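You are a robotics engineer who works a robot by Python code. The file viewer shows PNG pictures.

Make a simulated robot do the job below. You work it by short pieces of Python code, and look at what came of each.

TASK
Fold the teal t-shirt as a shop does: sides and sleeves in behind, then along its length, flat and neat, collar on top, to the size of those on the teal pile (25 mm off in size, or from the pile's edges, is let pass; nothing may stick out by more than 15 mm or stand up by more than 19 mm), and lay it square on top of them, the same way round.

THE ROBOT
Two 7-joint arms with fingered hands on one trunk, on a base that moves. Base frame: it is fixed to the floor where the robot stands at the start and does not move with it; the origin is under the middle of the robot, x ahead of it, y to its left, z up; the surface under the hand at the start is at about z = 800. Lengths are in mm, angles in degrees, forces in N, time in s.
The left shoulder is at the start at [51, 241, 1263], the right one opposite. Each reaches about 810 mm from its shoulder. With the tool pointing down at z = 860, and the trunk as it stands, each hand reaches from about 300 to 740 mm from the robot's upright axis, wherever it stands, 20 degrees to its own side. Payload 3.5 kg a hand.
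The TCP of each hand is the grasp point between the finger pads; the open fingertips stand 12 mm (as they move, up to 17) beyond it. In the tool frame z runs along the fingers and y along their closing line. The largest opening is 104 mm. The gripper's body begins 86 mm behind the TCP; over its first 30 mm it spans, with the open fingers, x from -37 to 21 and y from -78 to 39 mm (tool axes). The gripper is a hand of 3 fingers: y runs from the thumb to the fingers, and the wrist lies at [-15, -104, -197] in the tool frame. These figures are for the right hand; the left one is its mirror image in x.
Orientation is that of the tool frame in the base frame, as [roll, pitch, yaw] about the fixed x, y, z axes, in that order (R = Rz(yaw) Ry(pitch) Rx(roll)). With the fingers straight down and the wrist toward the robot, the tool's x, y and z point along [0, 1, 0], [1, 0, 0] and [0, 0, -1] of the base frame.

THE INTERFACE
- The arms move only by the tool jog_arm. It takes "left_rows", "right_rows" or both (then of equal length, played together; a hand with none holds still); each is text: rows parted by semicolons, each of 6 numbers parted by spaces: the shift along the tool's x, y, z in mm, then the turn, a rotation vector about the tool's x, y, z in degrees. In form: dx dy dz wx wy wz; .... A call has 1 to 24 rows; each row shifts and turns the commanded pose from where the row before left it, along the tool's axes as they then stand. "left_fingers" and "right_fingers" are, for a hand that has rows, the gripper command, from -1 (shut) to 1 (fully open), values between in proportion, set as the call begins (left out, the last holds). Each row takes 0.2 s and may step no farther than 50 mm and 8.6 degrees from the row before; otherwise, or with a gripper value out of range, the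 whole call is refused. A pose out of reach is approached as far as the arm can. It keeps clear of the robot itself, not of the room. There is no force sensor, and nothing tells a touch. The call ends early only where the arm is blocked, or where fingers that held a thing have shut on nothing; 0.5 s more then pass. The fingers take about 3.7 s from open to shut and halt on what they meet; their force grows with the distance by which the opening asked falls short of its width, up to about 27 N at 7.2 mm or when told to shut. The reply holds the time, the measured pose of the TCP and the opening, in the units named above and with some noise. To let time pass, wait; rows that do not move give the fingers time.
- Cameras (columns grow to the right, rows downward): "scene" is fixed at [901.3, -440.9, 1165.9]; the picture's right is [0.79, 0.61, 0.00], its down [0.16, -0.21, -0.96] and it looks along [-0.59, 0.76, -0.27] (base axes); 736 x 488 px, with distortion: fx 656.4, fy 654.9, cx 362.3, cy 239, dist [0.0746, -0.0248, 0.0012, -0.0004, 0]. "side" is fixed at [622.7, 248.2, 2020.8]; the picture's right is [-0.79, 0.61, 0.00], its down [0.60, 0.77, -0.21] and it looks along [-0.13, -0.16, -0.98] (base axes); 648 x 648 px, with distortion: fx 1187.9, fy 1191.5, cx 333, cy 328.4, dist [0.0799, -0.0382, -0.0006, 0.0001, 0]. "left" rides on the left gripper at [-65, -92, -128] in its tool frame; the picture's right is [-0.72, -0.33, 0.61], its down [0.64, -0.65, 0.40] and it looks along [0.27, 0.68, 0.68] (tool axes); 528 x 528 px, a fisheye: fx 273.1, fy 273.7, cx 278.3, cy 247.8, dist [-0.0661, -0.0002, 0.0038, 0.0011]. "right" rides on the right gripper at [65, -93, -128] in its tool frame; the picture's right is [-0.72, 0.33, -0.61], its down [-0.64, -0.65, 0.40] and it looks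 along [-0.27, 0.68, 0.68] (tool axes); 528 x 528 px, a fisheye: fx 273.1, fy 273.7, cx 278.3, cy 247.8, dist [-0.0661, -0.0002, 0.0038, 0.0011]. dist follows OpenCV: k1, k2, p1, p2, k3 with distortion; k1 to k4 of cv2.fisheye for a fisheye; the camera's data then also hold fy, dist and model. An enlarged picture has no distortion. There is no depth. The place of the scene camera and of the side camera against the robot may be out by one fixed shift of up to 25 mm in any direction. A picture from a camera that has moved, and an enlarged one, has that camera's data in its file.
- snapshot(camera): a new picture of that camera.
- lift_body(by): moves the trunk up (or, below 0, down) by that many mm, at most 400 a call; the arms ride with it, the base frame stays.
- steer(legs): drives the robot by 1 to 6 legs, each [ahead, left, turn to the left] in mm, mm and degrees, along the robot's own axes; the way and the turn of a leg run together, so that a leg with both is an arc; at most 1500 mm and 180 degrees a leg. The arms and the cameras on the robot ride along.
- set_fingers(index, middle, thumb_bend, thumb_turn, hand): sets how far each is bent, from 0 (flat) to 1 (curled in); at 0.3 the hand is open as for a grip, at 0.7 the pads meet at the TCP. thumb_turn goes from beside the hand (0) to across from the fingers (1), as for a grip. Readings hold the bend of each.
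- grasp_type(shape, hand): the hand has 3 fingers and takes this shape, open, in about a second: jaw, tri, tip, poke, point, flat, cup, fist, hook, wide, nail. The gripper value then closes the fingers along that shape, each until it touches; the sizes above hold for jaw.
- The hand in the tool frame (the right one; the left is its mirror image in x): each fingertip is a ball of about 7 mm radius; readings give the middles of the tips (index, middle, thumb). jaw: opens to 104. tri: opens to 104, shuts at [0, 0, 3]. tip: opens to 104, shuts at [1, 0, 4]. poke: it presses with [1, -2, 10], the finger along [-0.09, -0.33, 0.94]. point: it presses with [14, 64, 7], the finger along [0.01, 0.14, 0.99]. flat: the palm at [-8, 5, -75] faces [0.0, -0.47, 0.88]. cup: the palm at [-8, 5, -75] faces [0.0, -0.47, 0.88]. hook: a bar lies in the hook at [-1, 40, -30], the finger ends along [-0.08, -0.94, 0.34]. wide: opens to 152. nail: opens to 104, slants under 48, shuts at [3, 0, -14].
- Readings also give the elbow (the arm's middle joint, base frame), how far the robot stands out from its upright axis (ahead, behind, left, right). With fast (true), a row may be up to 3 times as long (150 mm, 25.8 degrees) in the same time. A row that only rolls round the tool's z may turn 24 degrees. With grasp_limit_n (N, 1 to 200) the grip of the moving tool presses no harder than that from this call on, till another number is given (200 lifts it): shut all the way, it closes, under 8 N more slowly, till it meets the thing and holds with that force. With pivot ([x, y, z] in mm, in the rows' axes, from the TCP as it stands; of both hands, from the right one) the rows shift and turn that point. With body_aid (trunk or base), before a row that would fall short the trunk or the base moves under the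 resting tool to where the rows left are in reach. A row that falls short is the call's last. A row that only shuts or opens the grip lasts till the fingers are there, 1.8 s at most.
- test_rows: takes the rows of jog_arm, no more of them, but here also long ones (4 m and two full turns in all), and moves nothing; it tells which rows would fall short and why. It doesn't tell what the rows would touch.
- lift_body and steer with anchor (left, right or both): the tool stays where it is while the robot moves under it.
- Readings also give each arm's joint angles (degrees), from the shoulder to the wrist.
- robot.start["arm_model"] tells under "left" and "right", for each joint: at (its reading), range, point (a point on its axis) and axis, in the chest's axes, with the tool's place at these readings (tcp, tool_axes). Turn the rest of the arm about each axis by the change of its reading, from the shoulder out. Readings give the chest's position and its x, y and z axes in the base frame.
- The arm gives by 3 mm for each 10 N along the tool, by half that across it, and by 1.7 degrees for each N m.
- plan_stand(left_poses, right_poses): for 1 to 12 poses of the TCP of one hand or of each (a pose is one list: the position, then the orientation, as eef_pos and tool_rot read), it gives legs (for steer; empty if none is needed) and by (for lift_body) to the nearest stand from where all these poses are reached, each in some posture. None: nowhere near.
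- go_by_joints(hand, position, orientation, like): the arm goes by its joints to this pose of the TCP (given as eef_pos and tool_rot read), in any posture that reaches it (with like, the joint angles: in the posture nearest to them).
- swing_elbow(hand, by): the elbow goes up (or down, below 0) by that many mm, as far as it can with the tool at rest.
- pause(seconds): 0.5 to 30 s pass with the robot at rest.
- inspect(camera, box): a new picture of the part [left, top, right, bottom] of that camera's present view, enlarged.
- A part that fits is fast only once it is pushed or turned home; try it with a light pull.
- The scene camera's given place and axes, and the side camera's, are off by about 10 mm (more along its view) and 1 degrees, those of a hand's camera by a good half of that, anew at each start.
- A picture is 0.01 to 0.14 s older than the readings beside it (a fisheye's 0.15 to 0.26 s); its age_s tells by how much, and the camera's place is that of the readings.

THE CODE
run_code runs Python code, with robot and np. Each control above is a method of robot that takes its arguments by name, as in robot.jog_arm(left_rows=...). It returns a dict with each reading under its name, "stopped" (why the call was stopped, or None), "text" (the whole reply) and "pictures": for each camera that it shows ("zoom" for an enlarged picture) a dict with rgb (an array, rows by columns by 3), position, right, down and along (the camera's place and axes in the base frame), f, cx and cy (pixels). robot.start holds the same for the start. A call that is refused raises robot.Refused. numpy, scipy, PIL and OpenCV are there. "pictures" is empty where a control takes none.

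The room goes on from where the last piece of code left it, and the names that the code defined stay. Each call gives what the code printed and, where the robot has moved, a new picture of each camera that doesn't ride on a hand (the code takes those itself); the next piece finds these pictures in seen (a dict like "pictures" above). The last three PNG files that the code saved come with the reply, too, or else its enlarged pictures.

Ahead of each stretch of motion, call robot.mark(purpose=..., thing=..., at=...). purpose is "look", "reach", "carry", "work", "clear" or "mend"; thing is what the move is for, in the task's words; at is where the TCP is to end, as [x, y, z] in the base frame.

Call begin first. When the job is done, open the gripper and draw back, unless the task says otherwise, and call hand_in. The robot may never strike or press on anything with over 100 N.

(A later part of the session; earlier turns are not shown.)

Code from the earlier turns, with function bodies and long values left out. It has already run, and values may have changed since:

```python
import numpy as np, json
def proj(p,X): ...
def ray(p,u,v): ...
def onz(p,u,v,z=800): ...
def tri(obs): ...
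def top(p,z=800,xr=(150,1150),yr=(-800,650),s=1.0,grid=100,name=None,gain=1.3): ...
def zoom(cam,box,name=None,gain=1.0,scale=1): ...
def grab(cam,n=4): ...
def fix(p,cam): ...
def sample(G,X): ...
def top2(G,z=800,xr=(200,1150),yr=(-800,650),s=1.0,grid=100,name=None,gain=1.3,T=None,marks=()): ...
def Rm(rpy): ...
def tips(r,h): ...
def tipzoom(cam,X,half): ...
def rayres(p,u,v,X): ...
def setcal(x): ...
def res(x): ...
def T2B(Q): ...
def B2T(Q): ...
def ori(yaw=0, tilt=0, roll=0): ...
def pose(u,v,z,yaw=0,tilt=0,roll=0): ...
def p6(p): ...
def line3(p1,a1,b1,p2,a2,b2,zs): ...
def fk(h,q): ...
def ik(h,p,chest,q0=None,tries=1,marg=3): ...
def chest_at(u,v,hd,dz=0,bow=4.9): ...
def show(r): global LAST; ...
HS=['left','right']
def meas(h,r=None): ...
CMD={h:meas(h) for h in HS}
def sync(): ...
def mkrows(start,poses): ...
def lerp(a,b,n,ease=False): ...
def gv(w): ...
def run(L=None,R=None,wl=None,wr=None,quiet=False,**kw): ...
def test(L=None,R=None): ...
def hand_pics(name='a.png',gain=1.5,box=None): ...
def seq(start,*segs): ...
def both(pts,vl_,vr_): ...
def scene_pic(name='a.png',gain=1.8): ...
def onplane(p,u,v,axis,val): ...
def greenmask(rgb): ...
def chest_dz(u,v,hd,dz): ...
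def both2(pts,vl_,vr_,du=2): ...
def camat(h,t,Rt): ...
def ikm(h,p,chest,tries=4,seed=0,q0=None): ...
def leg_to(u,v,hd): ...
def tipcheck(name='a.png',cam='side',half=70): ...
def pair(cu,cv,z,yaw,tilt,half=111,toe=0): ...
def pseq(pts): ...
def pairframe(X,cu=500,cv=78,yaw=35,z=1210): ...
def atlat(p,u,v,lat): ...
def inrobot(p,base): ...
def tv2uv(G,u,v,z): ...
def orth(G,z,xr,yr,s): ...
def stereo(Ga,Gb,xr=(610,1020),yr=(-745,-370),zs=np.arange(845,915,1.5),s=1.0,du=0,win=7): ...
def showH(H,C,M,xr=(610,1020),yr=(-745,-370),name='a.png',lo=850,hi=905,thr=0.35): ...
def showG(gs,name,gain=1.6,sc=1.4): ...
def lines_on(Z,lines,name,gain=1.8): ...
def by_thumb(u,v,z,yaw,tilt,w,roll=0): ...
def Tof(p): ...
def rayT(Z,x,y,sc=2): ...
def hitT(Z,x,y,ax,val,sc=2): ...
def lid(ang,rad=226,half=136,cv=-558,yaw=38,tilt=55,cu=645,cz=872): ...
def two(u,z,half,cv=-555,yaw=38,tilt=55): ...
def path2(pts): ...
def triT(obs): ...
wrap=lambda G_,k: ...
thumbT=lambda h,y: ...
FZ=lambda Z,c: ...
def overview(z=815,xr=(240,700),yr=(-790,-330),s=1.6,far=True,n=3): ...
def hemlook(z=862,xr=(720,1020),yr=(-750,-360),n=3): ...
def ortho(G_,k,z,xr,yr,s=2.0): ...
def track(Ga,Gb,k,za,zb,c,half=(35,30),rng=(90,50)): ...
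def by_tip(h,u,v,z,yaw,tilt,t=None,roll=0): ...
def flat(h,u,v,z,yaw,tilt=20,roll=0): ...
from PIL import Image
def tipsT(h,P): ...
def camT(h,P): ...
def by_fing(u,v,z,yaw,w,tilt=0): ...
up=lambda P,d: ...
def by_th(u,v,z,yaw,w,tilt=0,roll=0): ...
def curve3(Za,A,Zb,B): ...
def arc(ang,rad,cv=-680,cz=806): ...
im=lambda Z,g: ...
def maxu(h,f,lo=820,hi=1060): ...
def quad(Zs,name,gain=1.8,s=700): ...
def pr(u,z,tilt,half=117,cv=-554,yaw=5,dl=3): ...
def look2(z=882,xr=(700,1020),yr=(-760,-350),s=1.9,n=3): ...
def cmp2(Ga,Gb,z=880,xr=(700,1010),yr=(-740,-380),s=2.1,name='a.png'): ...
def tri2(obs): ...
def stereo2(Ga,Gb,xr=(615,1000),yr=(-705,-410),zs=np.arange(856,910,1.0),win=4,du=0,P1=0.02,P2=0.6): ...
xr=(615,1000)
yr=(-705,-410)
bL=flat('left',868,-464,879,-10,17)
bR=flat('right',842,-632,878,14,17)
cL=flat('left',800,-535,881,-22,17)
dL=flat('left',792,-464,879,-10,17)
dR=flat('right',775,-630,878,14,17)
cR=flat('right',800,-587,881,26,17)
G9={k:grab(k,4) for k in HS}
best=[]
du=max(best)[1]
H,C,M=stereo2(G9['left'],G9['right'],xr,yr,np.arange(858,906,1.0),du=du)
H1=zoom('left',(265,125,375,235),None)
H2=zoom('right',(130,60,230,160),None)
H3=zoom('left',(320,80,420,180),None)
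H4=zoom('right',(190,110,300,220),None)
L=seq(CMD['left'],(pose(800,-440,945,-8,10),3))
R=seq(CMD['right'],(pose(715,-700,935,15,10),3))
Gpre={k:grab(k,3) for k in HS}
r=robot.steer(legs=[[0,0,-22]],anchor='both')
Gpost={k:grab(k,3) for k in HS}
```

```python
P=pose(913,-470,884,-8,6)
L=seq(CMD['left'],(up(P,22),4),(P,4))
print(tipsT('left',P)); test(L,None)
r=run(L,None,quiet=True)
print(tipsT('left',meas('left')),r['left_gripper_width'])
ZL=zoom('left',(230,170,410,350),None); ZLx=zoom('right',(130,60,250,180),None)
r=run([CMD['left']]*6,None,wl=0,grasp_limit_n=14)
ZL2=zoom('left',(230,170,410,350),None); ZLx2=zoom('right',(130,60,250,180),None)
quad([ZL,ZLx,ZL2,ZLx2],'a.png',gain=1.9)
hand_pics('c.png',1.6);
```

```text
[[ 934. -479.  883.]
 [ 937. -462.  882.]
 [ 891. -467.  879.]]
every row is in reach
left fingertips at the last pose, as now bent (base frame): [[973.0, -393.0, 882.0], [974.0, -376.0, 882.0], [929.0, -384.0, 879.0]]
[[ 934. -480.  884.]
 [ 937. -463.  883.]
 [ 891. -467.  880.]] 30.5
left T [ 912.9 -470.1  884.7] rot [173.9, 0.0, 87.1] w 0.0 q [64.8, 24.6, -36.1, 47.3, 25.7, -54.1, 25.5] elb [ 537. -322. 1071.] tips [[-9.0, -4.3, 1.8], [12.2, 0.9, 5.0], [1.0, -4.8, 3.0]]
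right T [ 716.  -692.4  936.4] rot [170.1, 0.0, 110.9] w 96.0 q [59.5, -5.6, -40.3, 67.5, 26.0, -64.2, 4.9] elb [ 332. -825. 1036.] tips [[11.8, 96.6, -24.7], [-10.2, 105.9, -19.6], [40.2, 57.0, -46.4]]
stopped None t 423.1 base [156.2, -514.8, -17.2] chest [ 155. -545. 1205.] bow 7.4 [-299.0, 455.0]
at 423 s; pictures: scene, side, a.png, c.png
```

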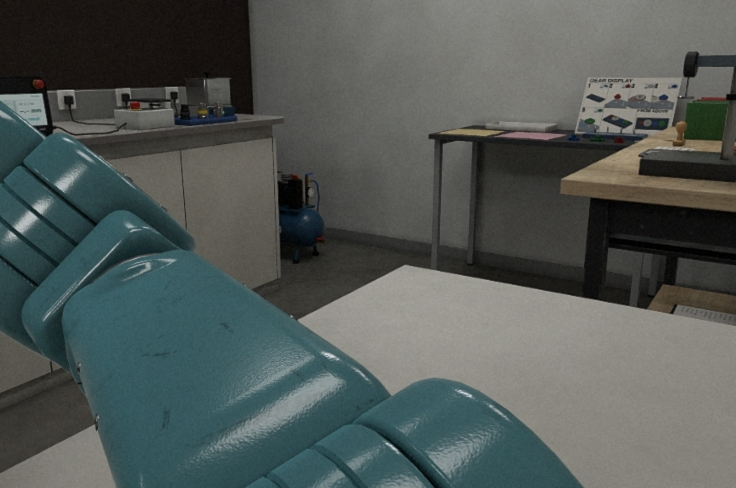

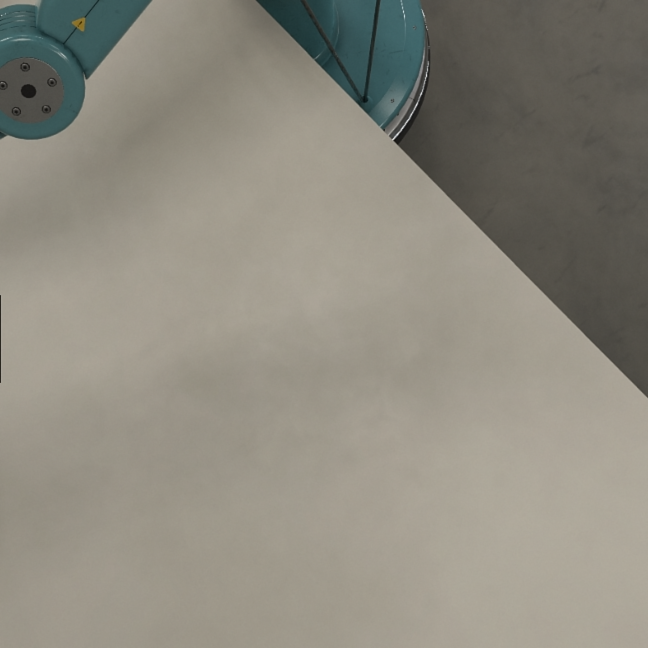

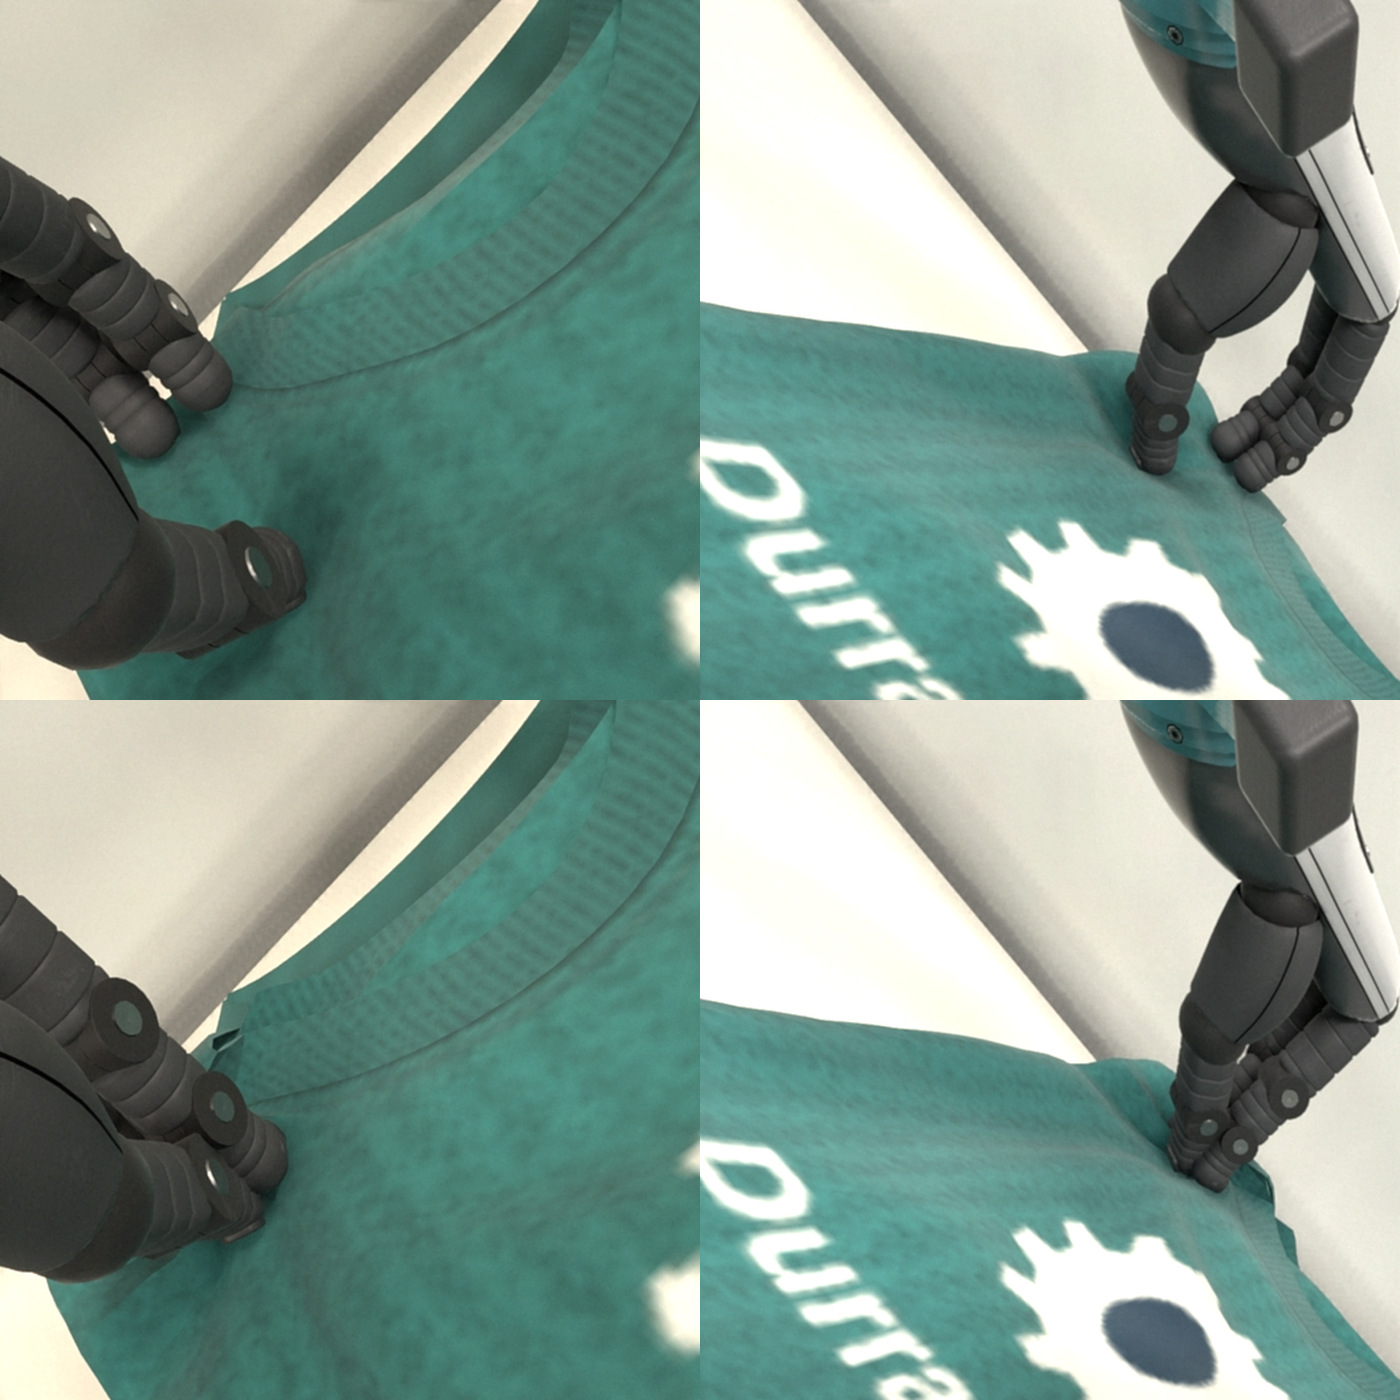

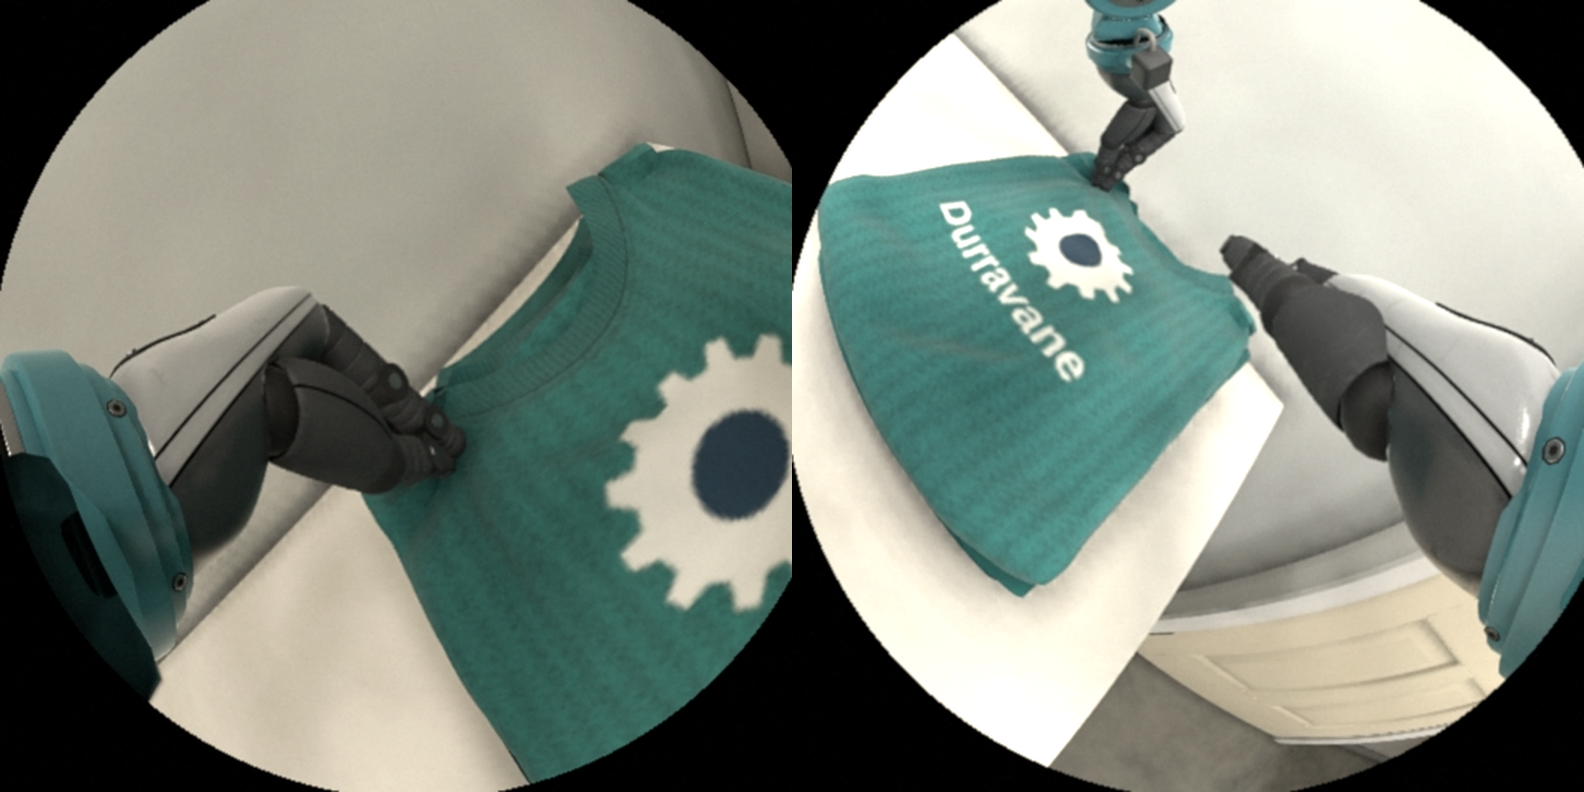

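```python
G10={k:grab(k,4) for k in HS}
Image.fromarray(np.hstack([np.array(top2(G10[k],z=878,xr=(800,1010),yr=(-700,-400),s=2.6,grid=25,T=T2B,name=None,gain=1.9)) for k in HS])).save('a.png')
K1=zoom('left',(260,200,350,290),None); K2=zoom('right',(185,85,255,155),None)
quad([K1,K2],'b.png',gain=2.2,s=792)
```

```text
at 423 s; pictures: a.png, b.png
```

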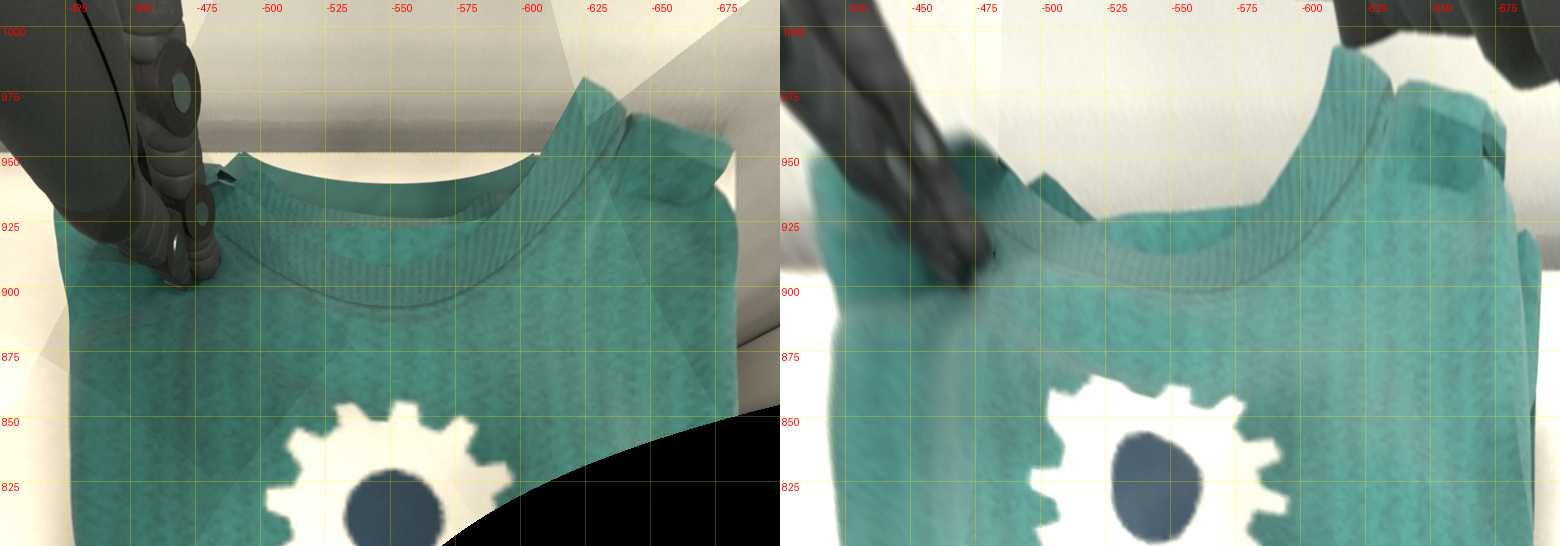

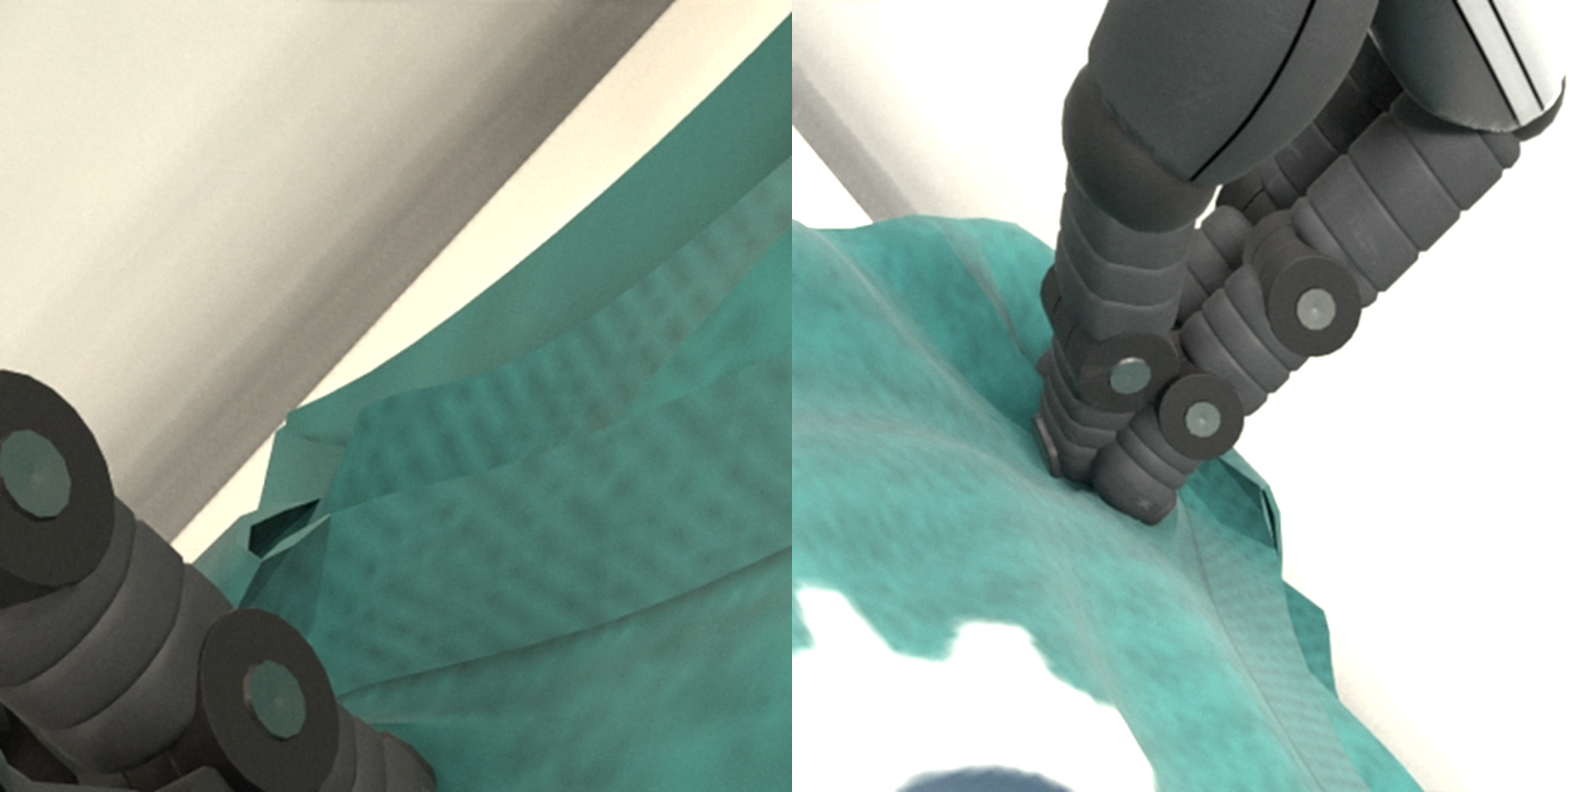

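```python
robot.mark(purpose='work',thing='teal t-shirt (draw the left shoulder out)',at=[float(x) for x in T2B([931,-466,882])])
L=seq(CMD['left'],(pose(913,-470,882.3,-8,7),1),(pose(930,-467,881.8,-8,10),5))
test(L,None)
r=run(L,None)
G11={k:grab(k,4) for k in HS}
cmp2(G10,G11,z=878,xr=(800,1010),yr=(-700,-400),s=2.6)
K1=zoom('left',(240,180,390,330),None); K2=zoom('right',(175,75,265,165),None)
quad([K1,K2],'b.png',gain=2.2,s=792)
```

```text
every row is in reach
left fingertips at the last pose, as now bent (base frame): [[964.0, -390.0, 879.0], [970.0, -368.0, 877.0], [964.0, -380.0, 878.0]]
left T [ 929.3 -466.9  882.3] rot [170.1, 0.1, 87.1] w 0.0 q [65.4, 23.7, -36.0, 43.0, 24.3, -47.6, 25.0] elb [ 538. -327. 1072.] tips [[-9.0, -4.3, 1.8], [12.2, 0.9, 5.0], [1.0, -4.8, 3.0]]
right T [ 715.9 -692.4  936.5] rot [170.1, 0.0, 110.9] w 96.0 q [59.5, -5.6, -40.3, 67.5, 26.0, -64.2, 4.9] elb [ 332. -825. 1036.] tips [[11.8, 96.6, -24.7], [-10.2, 105.9, -19.6], [40.2, 57.0, -46.4]]
stopped None t 424.8 base [156.2, -514.8, -17.2] chest [ 155. -545. 1205.] bow 7.3 [-299.0, 455.0]
at 425 s; pictures: scene, side, a.png, b.png
```

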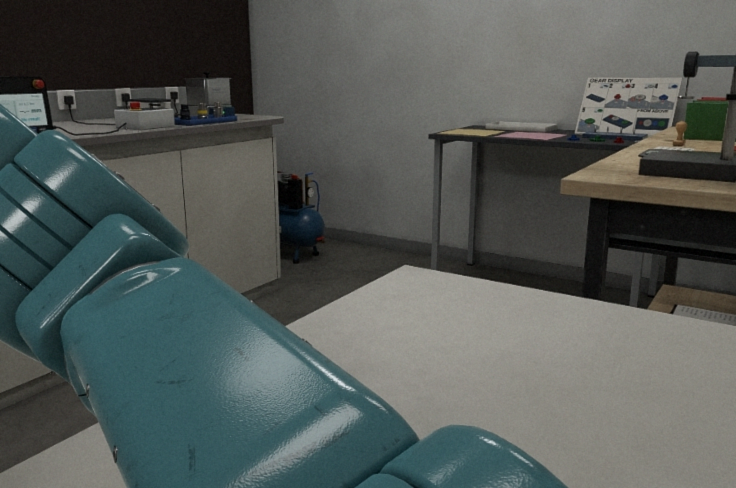

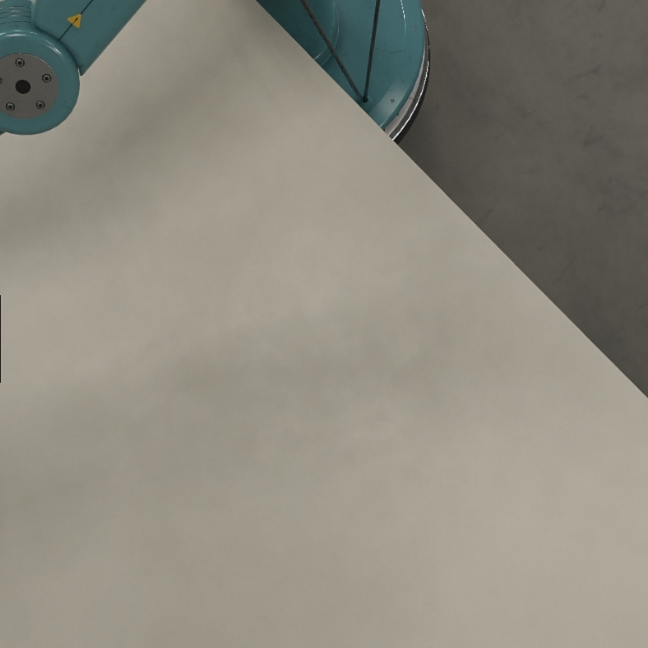

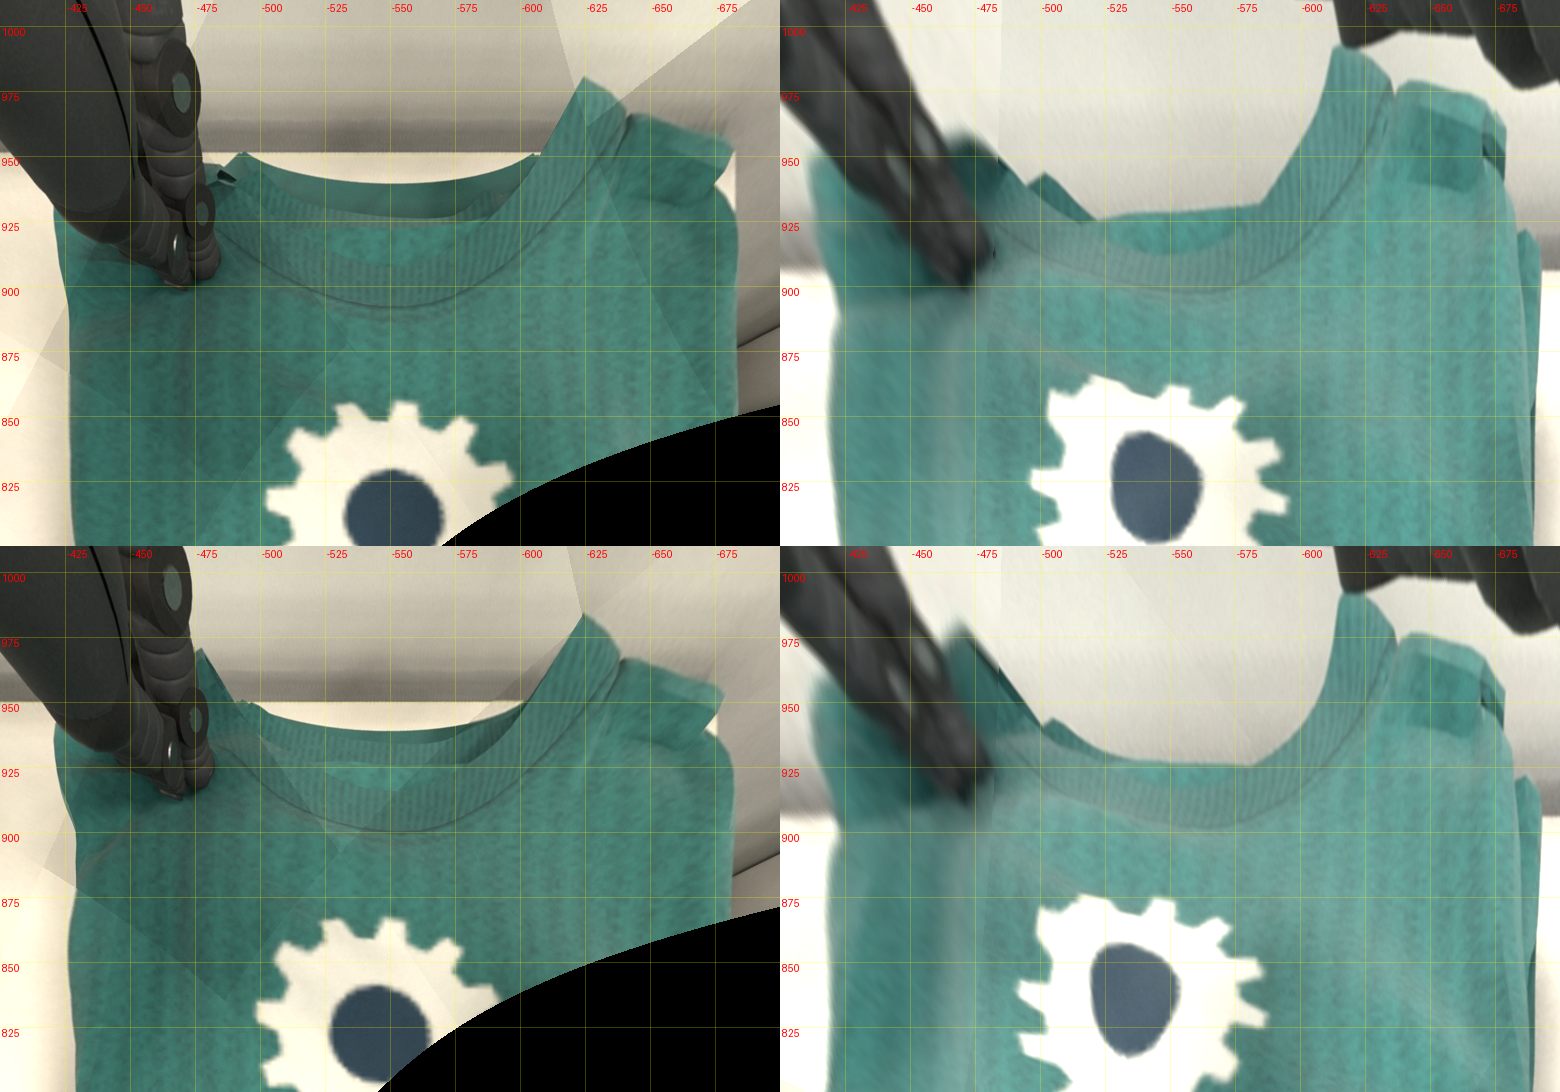

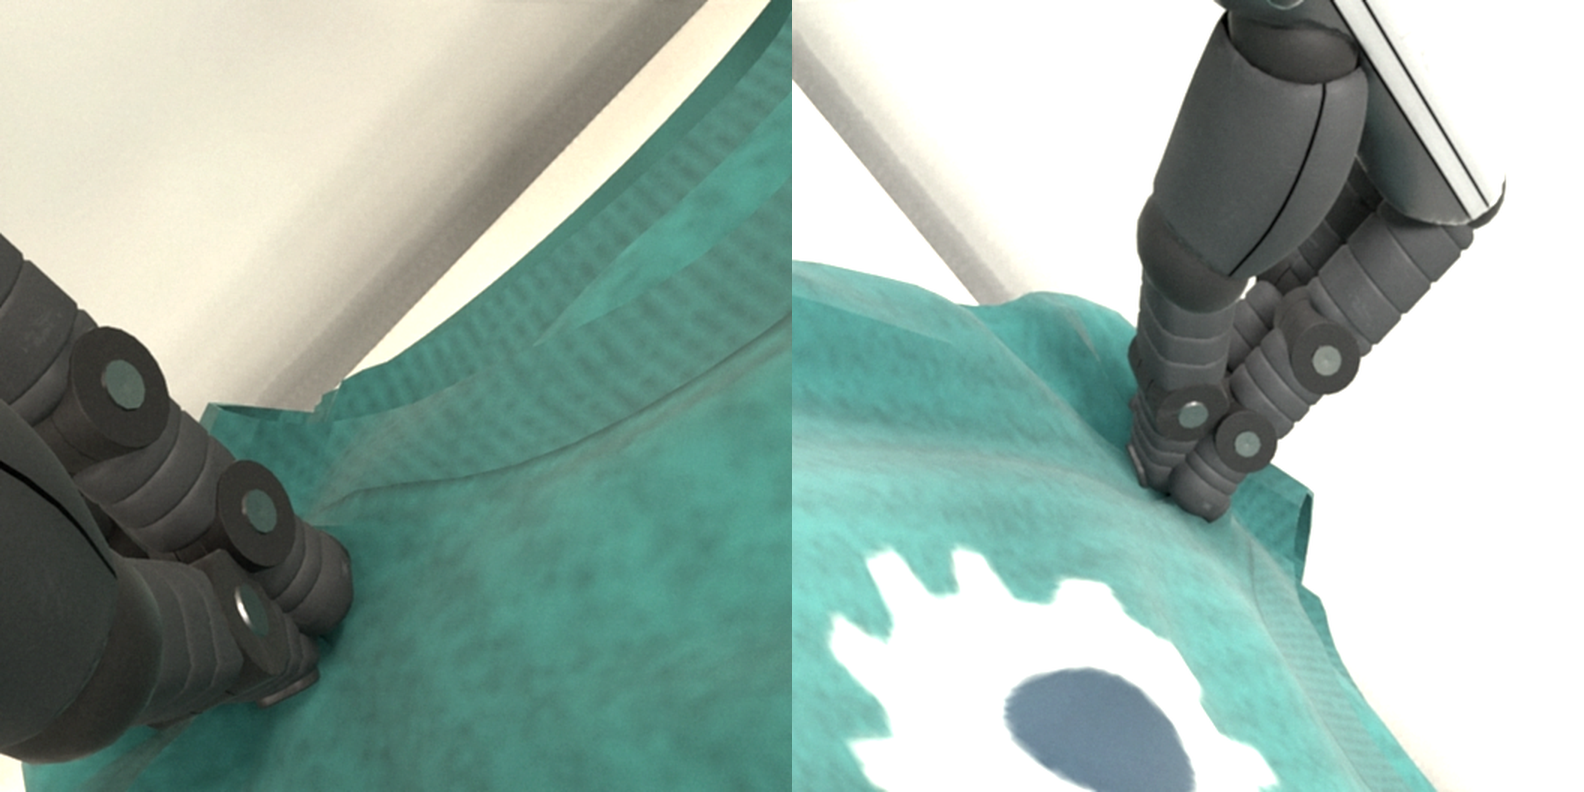

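```python
L=seq(CMD['left'],(pose(936,-466,881.5,-8,10),2),(pose(935,-466,905,-8,10),3),(pose(800,-405,955,-3,0),5))
test(L,None)
r=run(L,None)
G12={k:grab(k,4) for k in HS}
Image.fromarray(np.hstack([np.array(top2(G12[k],z=878,xr=(600,1020),yr=(-760,-350),s=1.9,grid=50,T=T2B,name=None,gain=1.8)) for k in HS])).save('a.png')
showG([G12],'b.png',gain=1.6,sc=1.5)
```

```text
every row is in reach
left fingertips at the last pose, as now bent (base frame): [[829.0, -340.0, 953.0], [833.0, -318.0, 950.0], [828.0, -330.0, 952.0]]
left T [ 799.5 -404.4  955.1] rot [179.7, -0.1, 92.0] w 0.0 q [50.9, 45.0, -29.3, 94.2, 32.9, -84.8, 40.3] elb [ 499. -206. 1058.] tips [[-9.0, -4.3, 1.8], [12.2, 0.9, 5.0], [1.0, -4.8, 3.0]]
right T [ 716.3 -692.6  936.1] rot [170.1, -0.1, 110.9] w 96.0 q [59.4, -5.6, -40.3, 67.4, 26.1, -64.2, 4.9] elb [ 332. -825. 1037.] tips [[11.8, 96.6, -24.7], [-10.2, 105.9, -19.6], [40.2, 57.0, -46.4]]
stopped None t 427.4 base [156.2, -514.8, -17.2] chest [ 155. -546. 1205.] bow 7.4 [-299.0, 455.0]
at 428 s; pictures: scene, side, a.png, b.png
```

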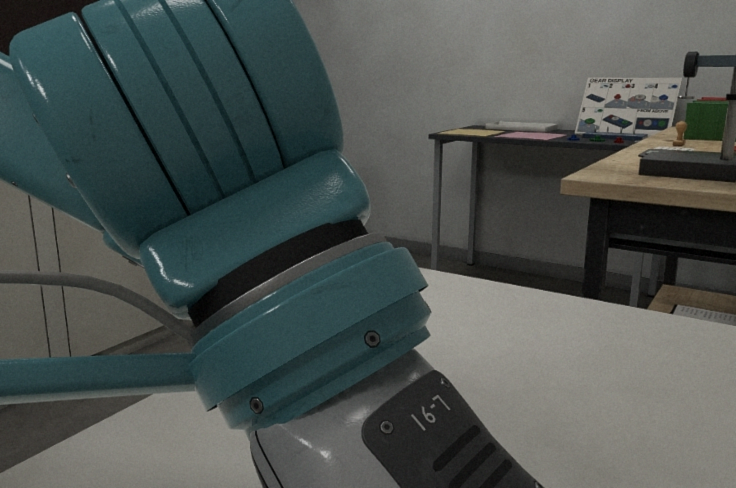

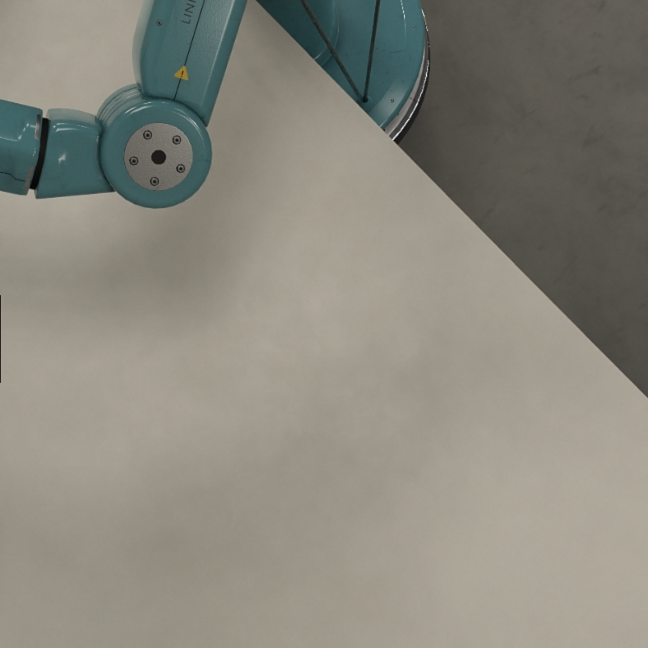

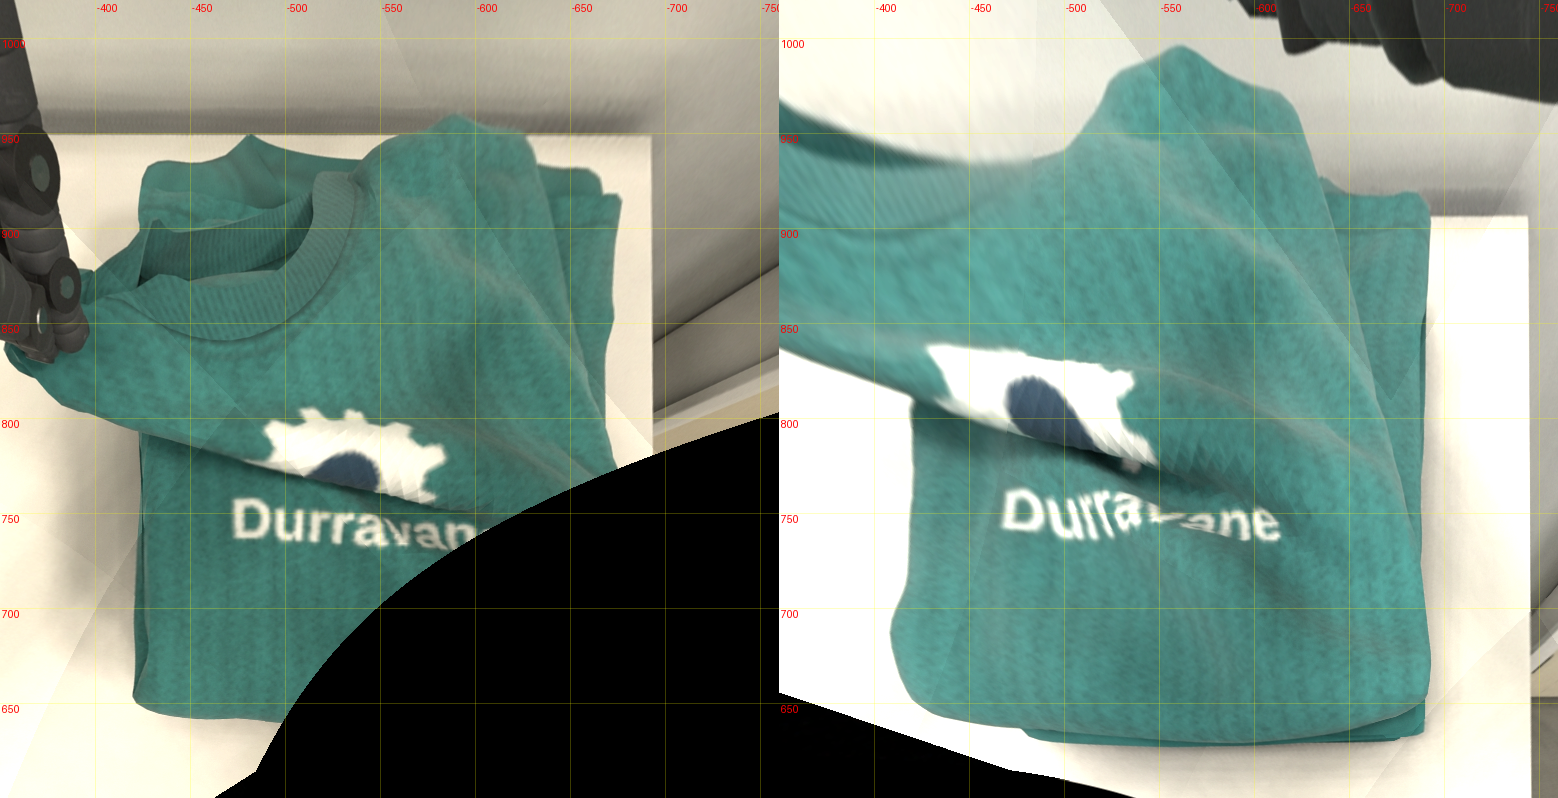

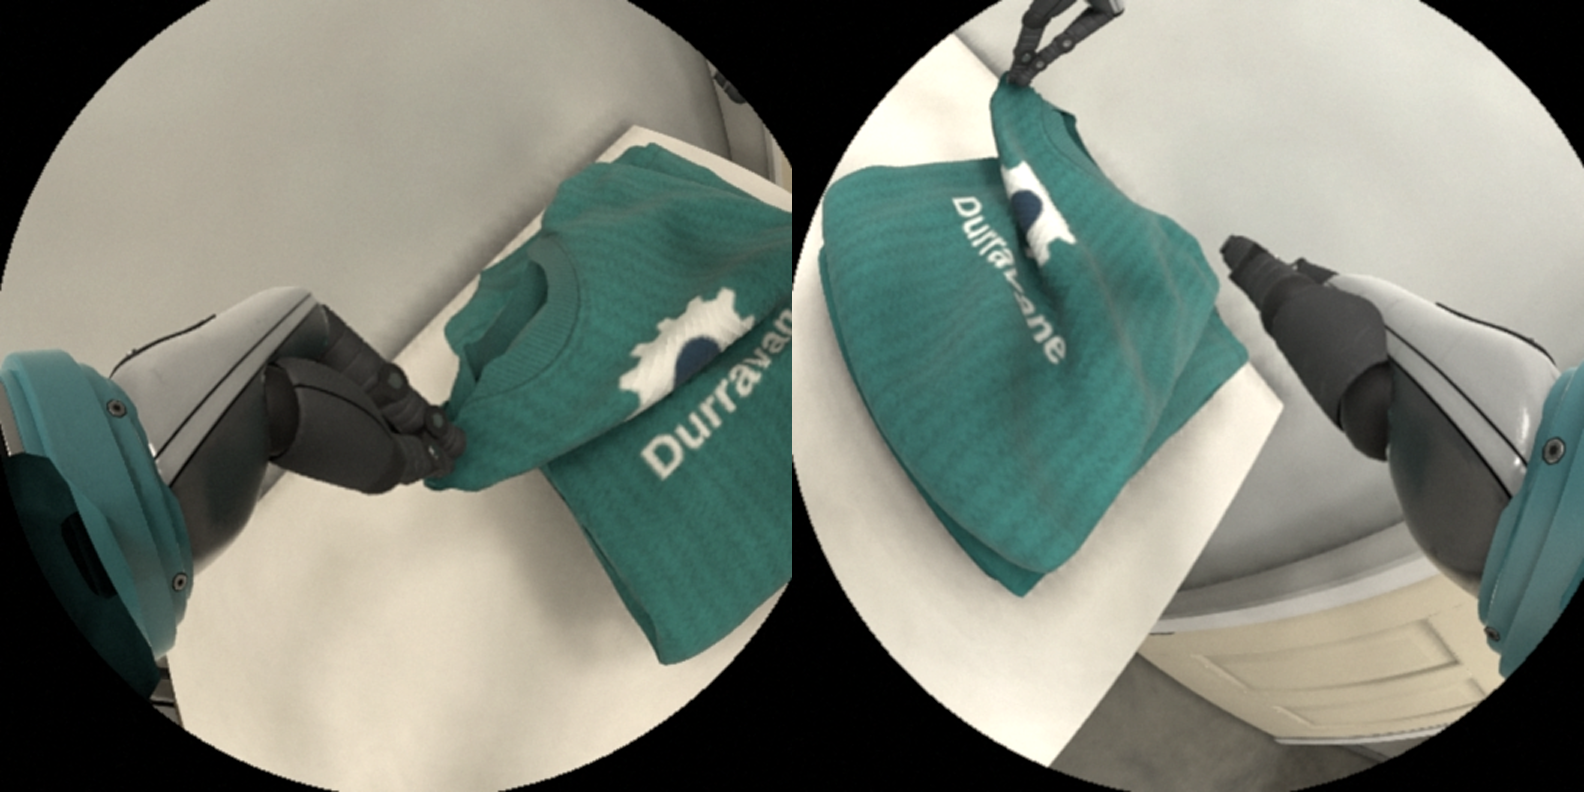

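```python
M1=zoom('left',(330,70,490,230),None); M2=zoom('right',(170,90,330,250),None)
M3=zoom('left',(260,170,420,330),None); M4=zoom('right',(100,20,260,180),None)
quad([M1,M2,M3,M4],'a.png',gain=2.1,s=792)
xr2=(640,1000); yr2=(-705,-400)
H,C,M=stereo2(G12['left'],G12['right'],xr2,yr2,np.arange(856,950,1.5),du=3)
showH(H,C,M,xr2,yr2,'c.png',860,940,thr=0.25)
print(camT('left',meas('left')),camT('right',meas('right')))
```

```text
[ 703. -464. 1083.] [ 590. -661. 1046.]
at 428 s; pictures: a.png, c.png
```

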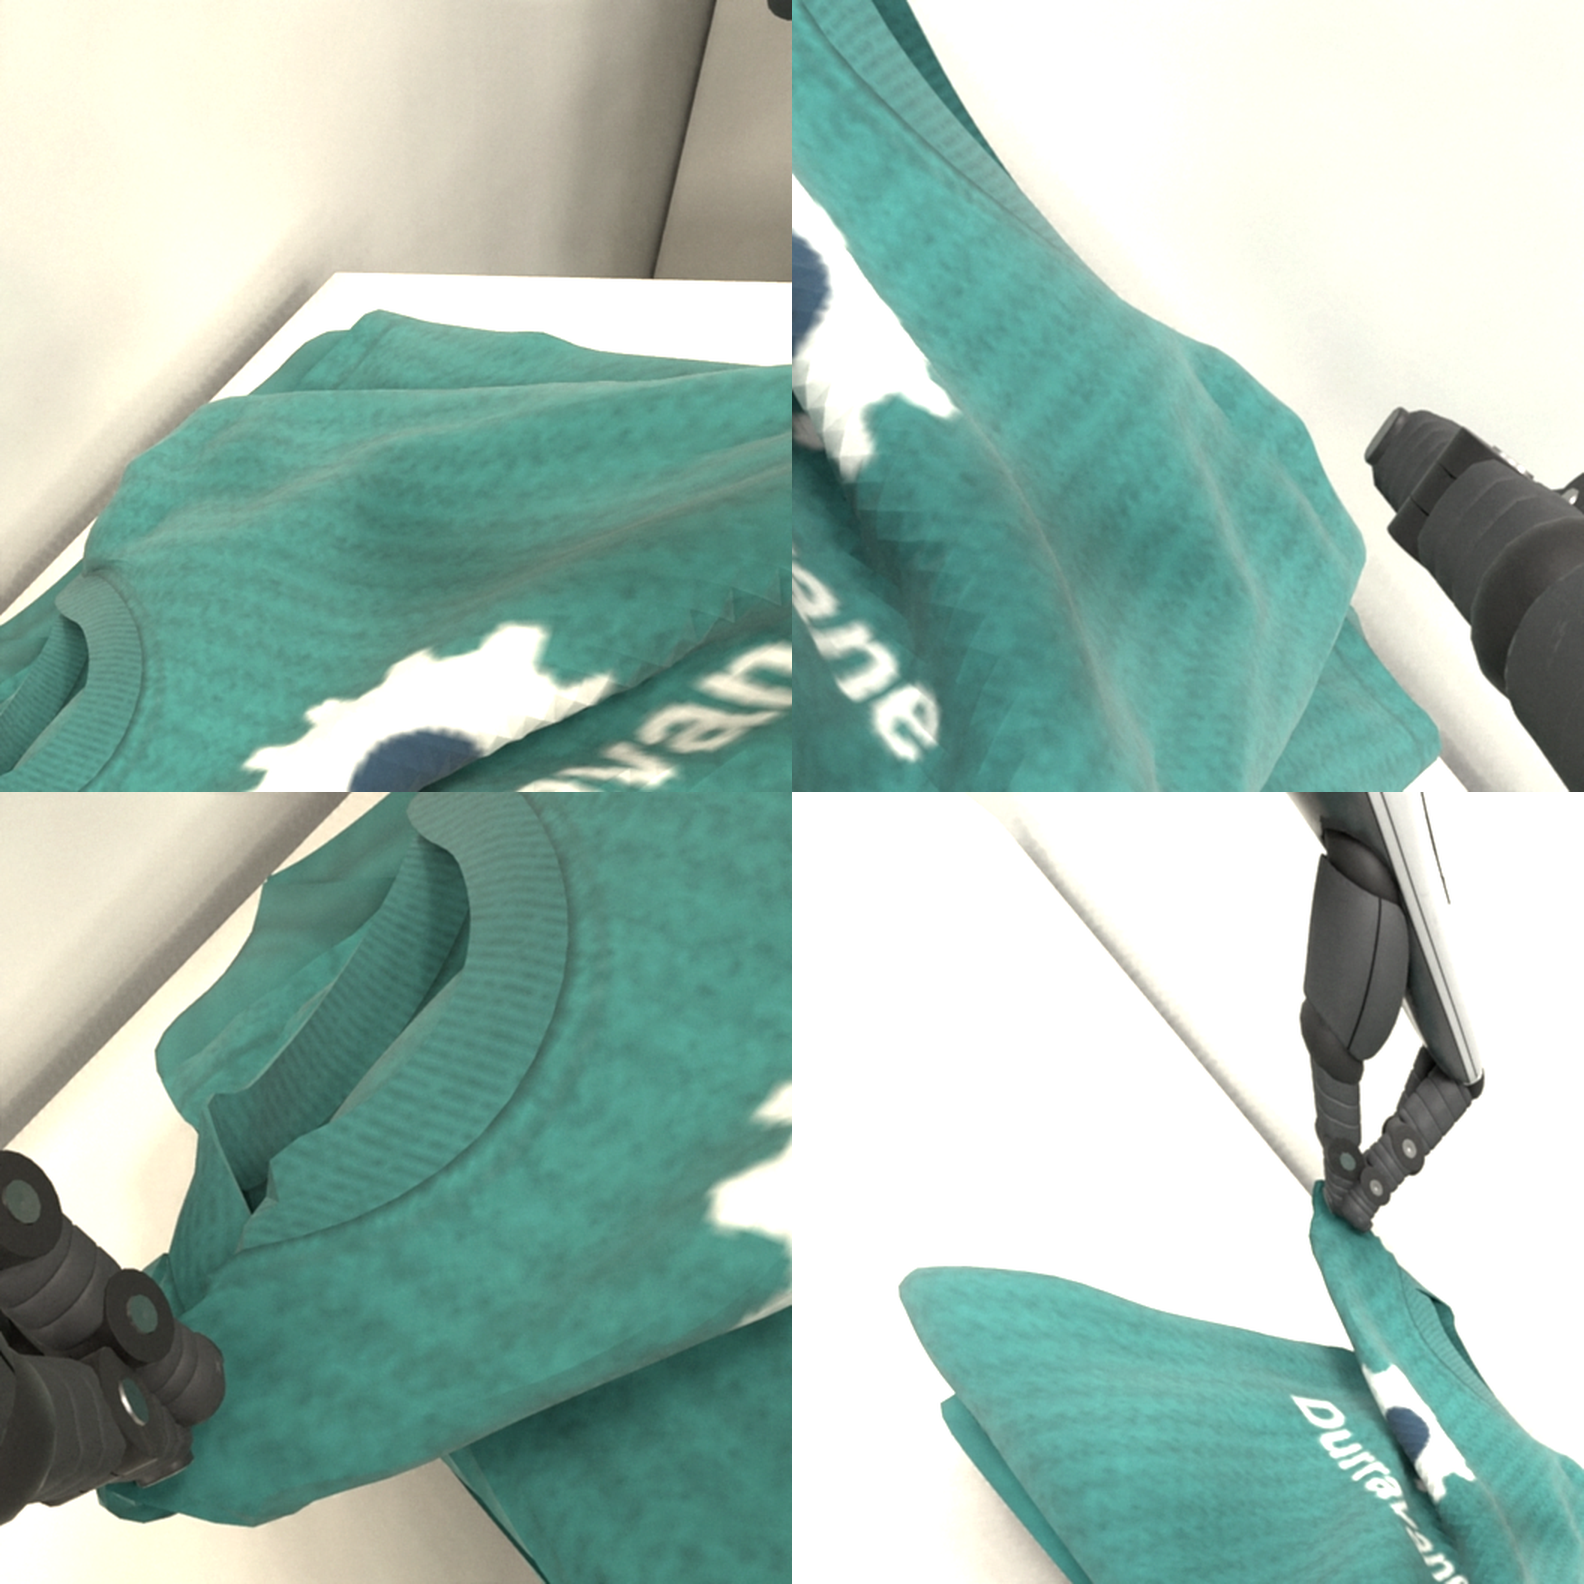

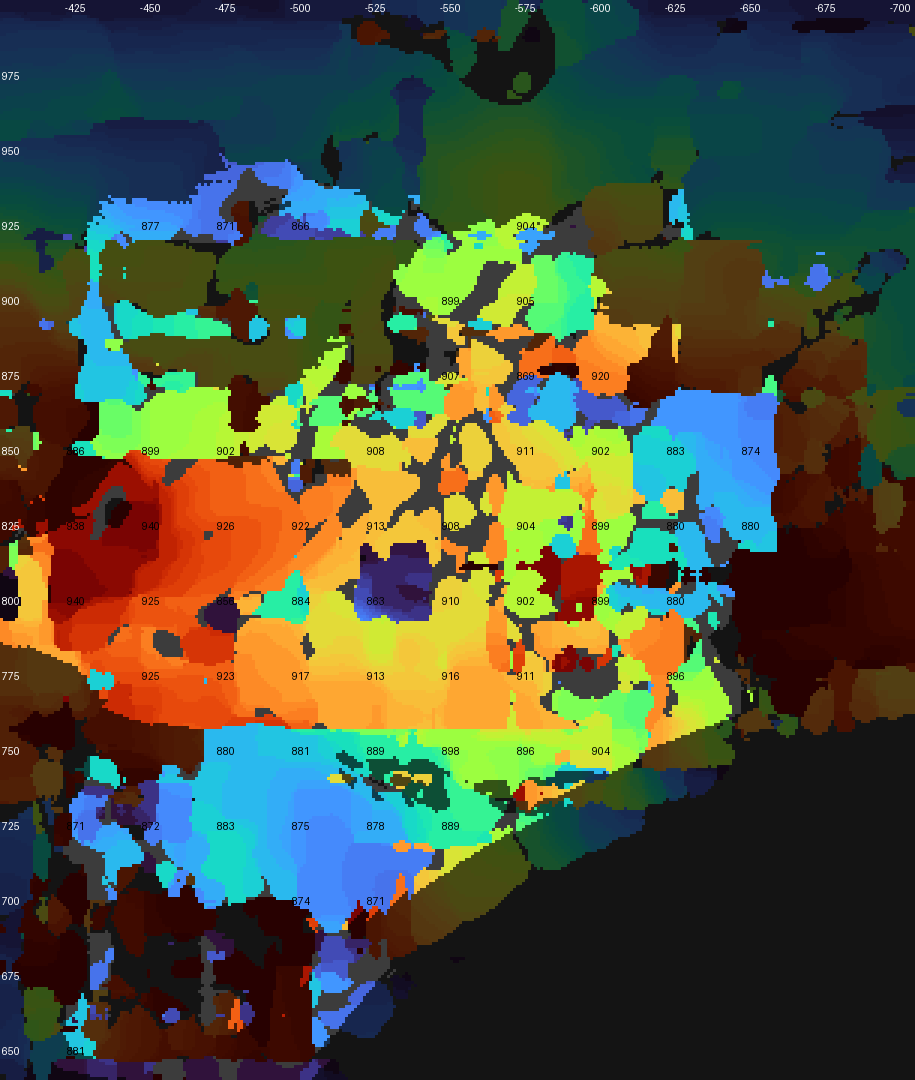

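```python
print('seam',triT([(M1,88,572,1.5),(M2,278,252,1.5)]))
print('bump a',triT([(M1,128,465,1.5),(M2,423,348,1.5)]))
print('bump b',triT([(M1,128,465,1.5),(M2,508,420,1.5)]))
print('corner',triT([(M1,205,405,1.5),(M2,571,548,1.5)]),triT([(M1,205,405,1.5),(M2,508,420,1.5)]),triT([(M1,245,397,1.5),(M2,571,548,1.5)]))
print('hem corner',triT([(M1,378,311,1.5),(M2,1437-792,740,1.5)]))
CH0=chest_dz(113,-529,0,-110)
for P_ in [pose(905,-565,900,12,25),pose(915,-565,900,12,28),pose(936,-650,887,8,38)]:
    print(ikm('right',P_,CH0))
print(ikm('left',pose(936,-470,887,-8,38),CH0), ikm('left',meas('left'),chest_dz(113,-529,0,-60)))
```

```text
seam (array([ 872., -515.,  915.]), [9.8, 9.8])
bump a (array([ 897., -553.,  918.]), [7.9, 7.9])
bump b (array([ 935., -572.,  899.]), [1.8, 1.8])
corner (array([ 948., -617.,  882.]), [1.6, 1.6]) (array([ 896., -584.,  920.]), [2.5, 2.5]) (array([ 925., -619.,  890.]), [3.2, 3.2])
hem corner (array([ 936., -688.,  862.]), [1.9, 1.9])
(np.float64(0.0), array([ 84,  -1, -78,  30,  34, -27,  44]), array([ 484, -735, 1078]))
(np.float64(0.0), array([ 84,  -4, -78,  23,  32, -21,  45]), array([ 481, -719, 1078]))
(np.float64(0.0), array([ 77,   5, -70,  29,  -9, -14,  76]), array([ 476, -770, 1045]))
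(np.float64(4.9), array([ 79,  -9, -64,  12, -26, -11,  87]), array([ 473, -359, 1061])) (np.float64(0.0), array([ 85,  18, -76,  62,  50, -64,  44]), array([ 469, -219, 1145]))
at 428 s; pictures: none, as the robot has not moved
```

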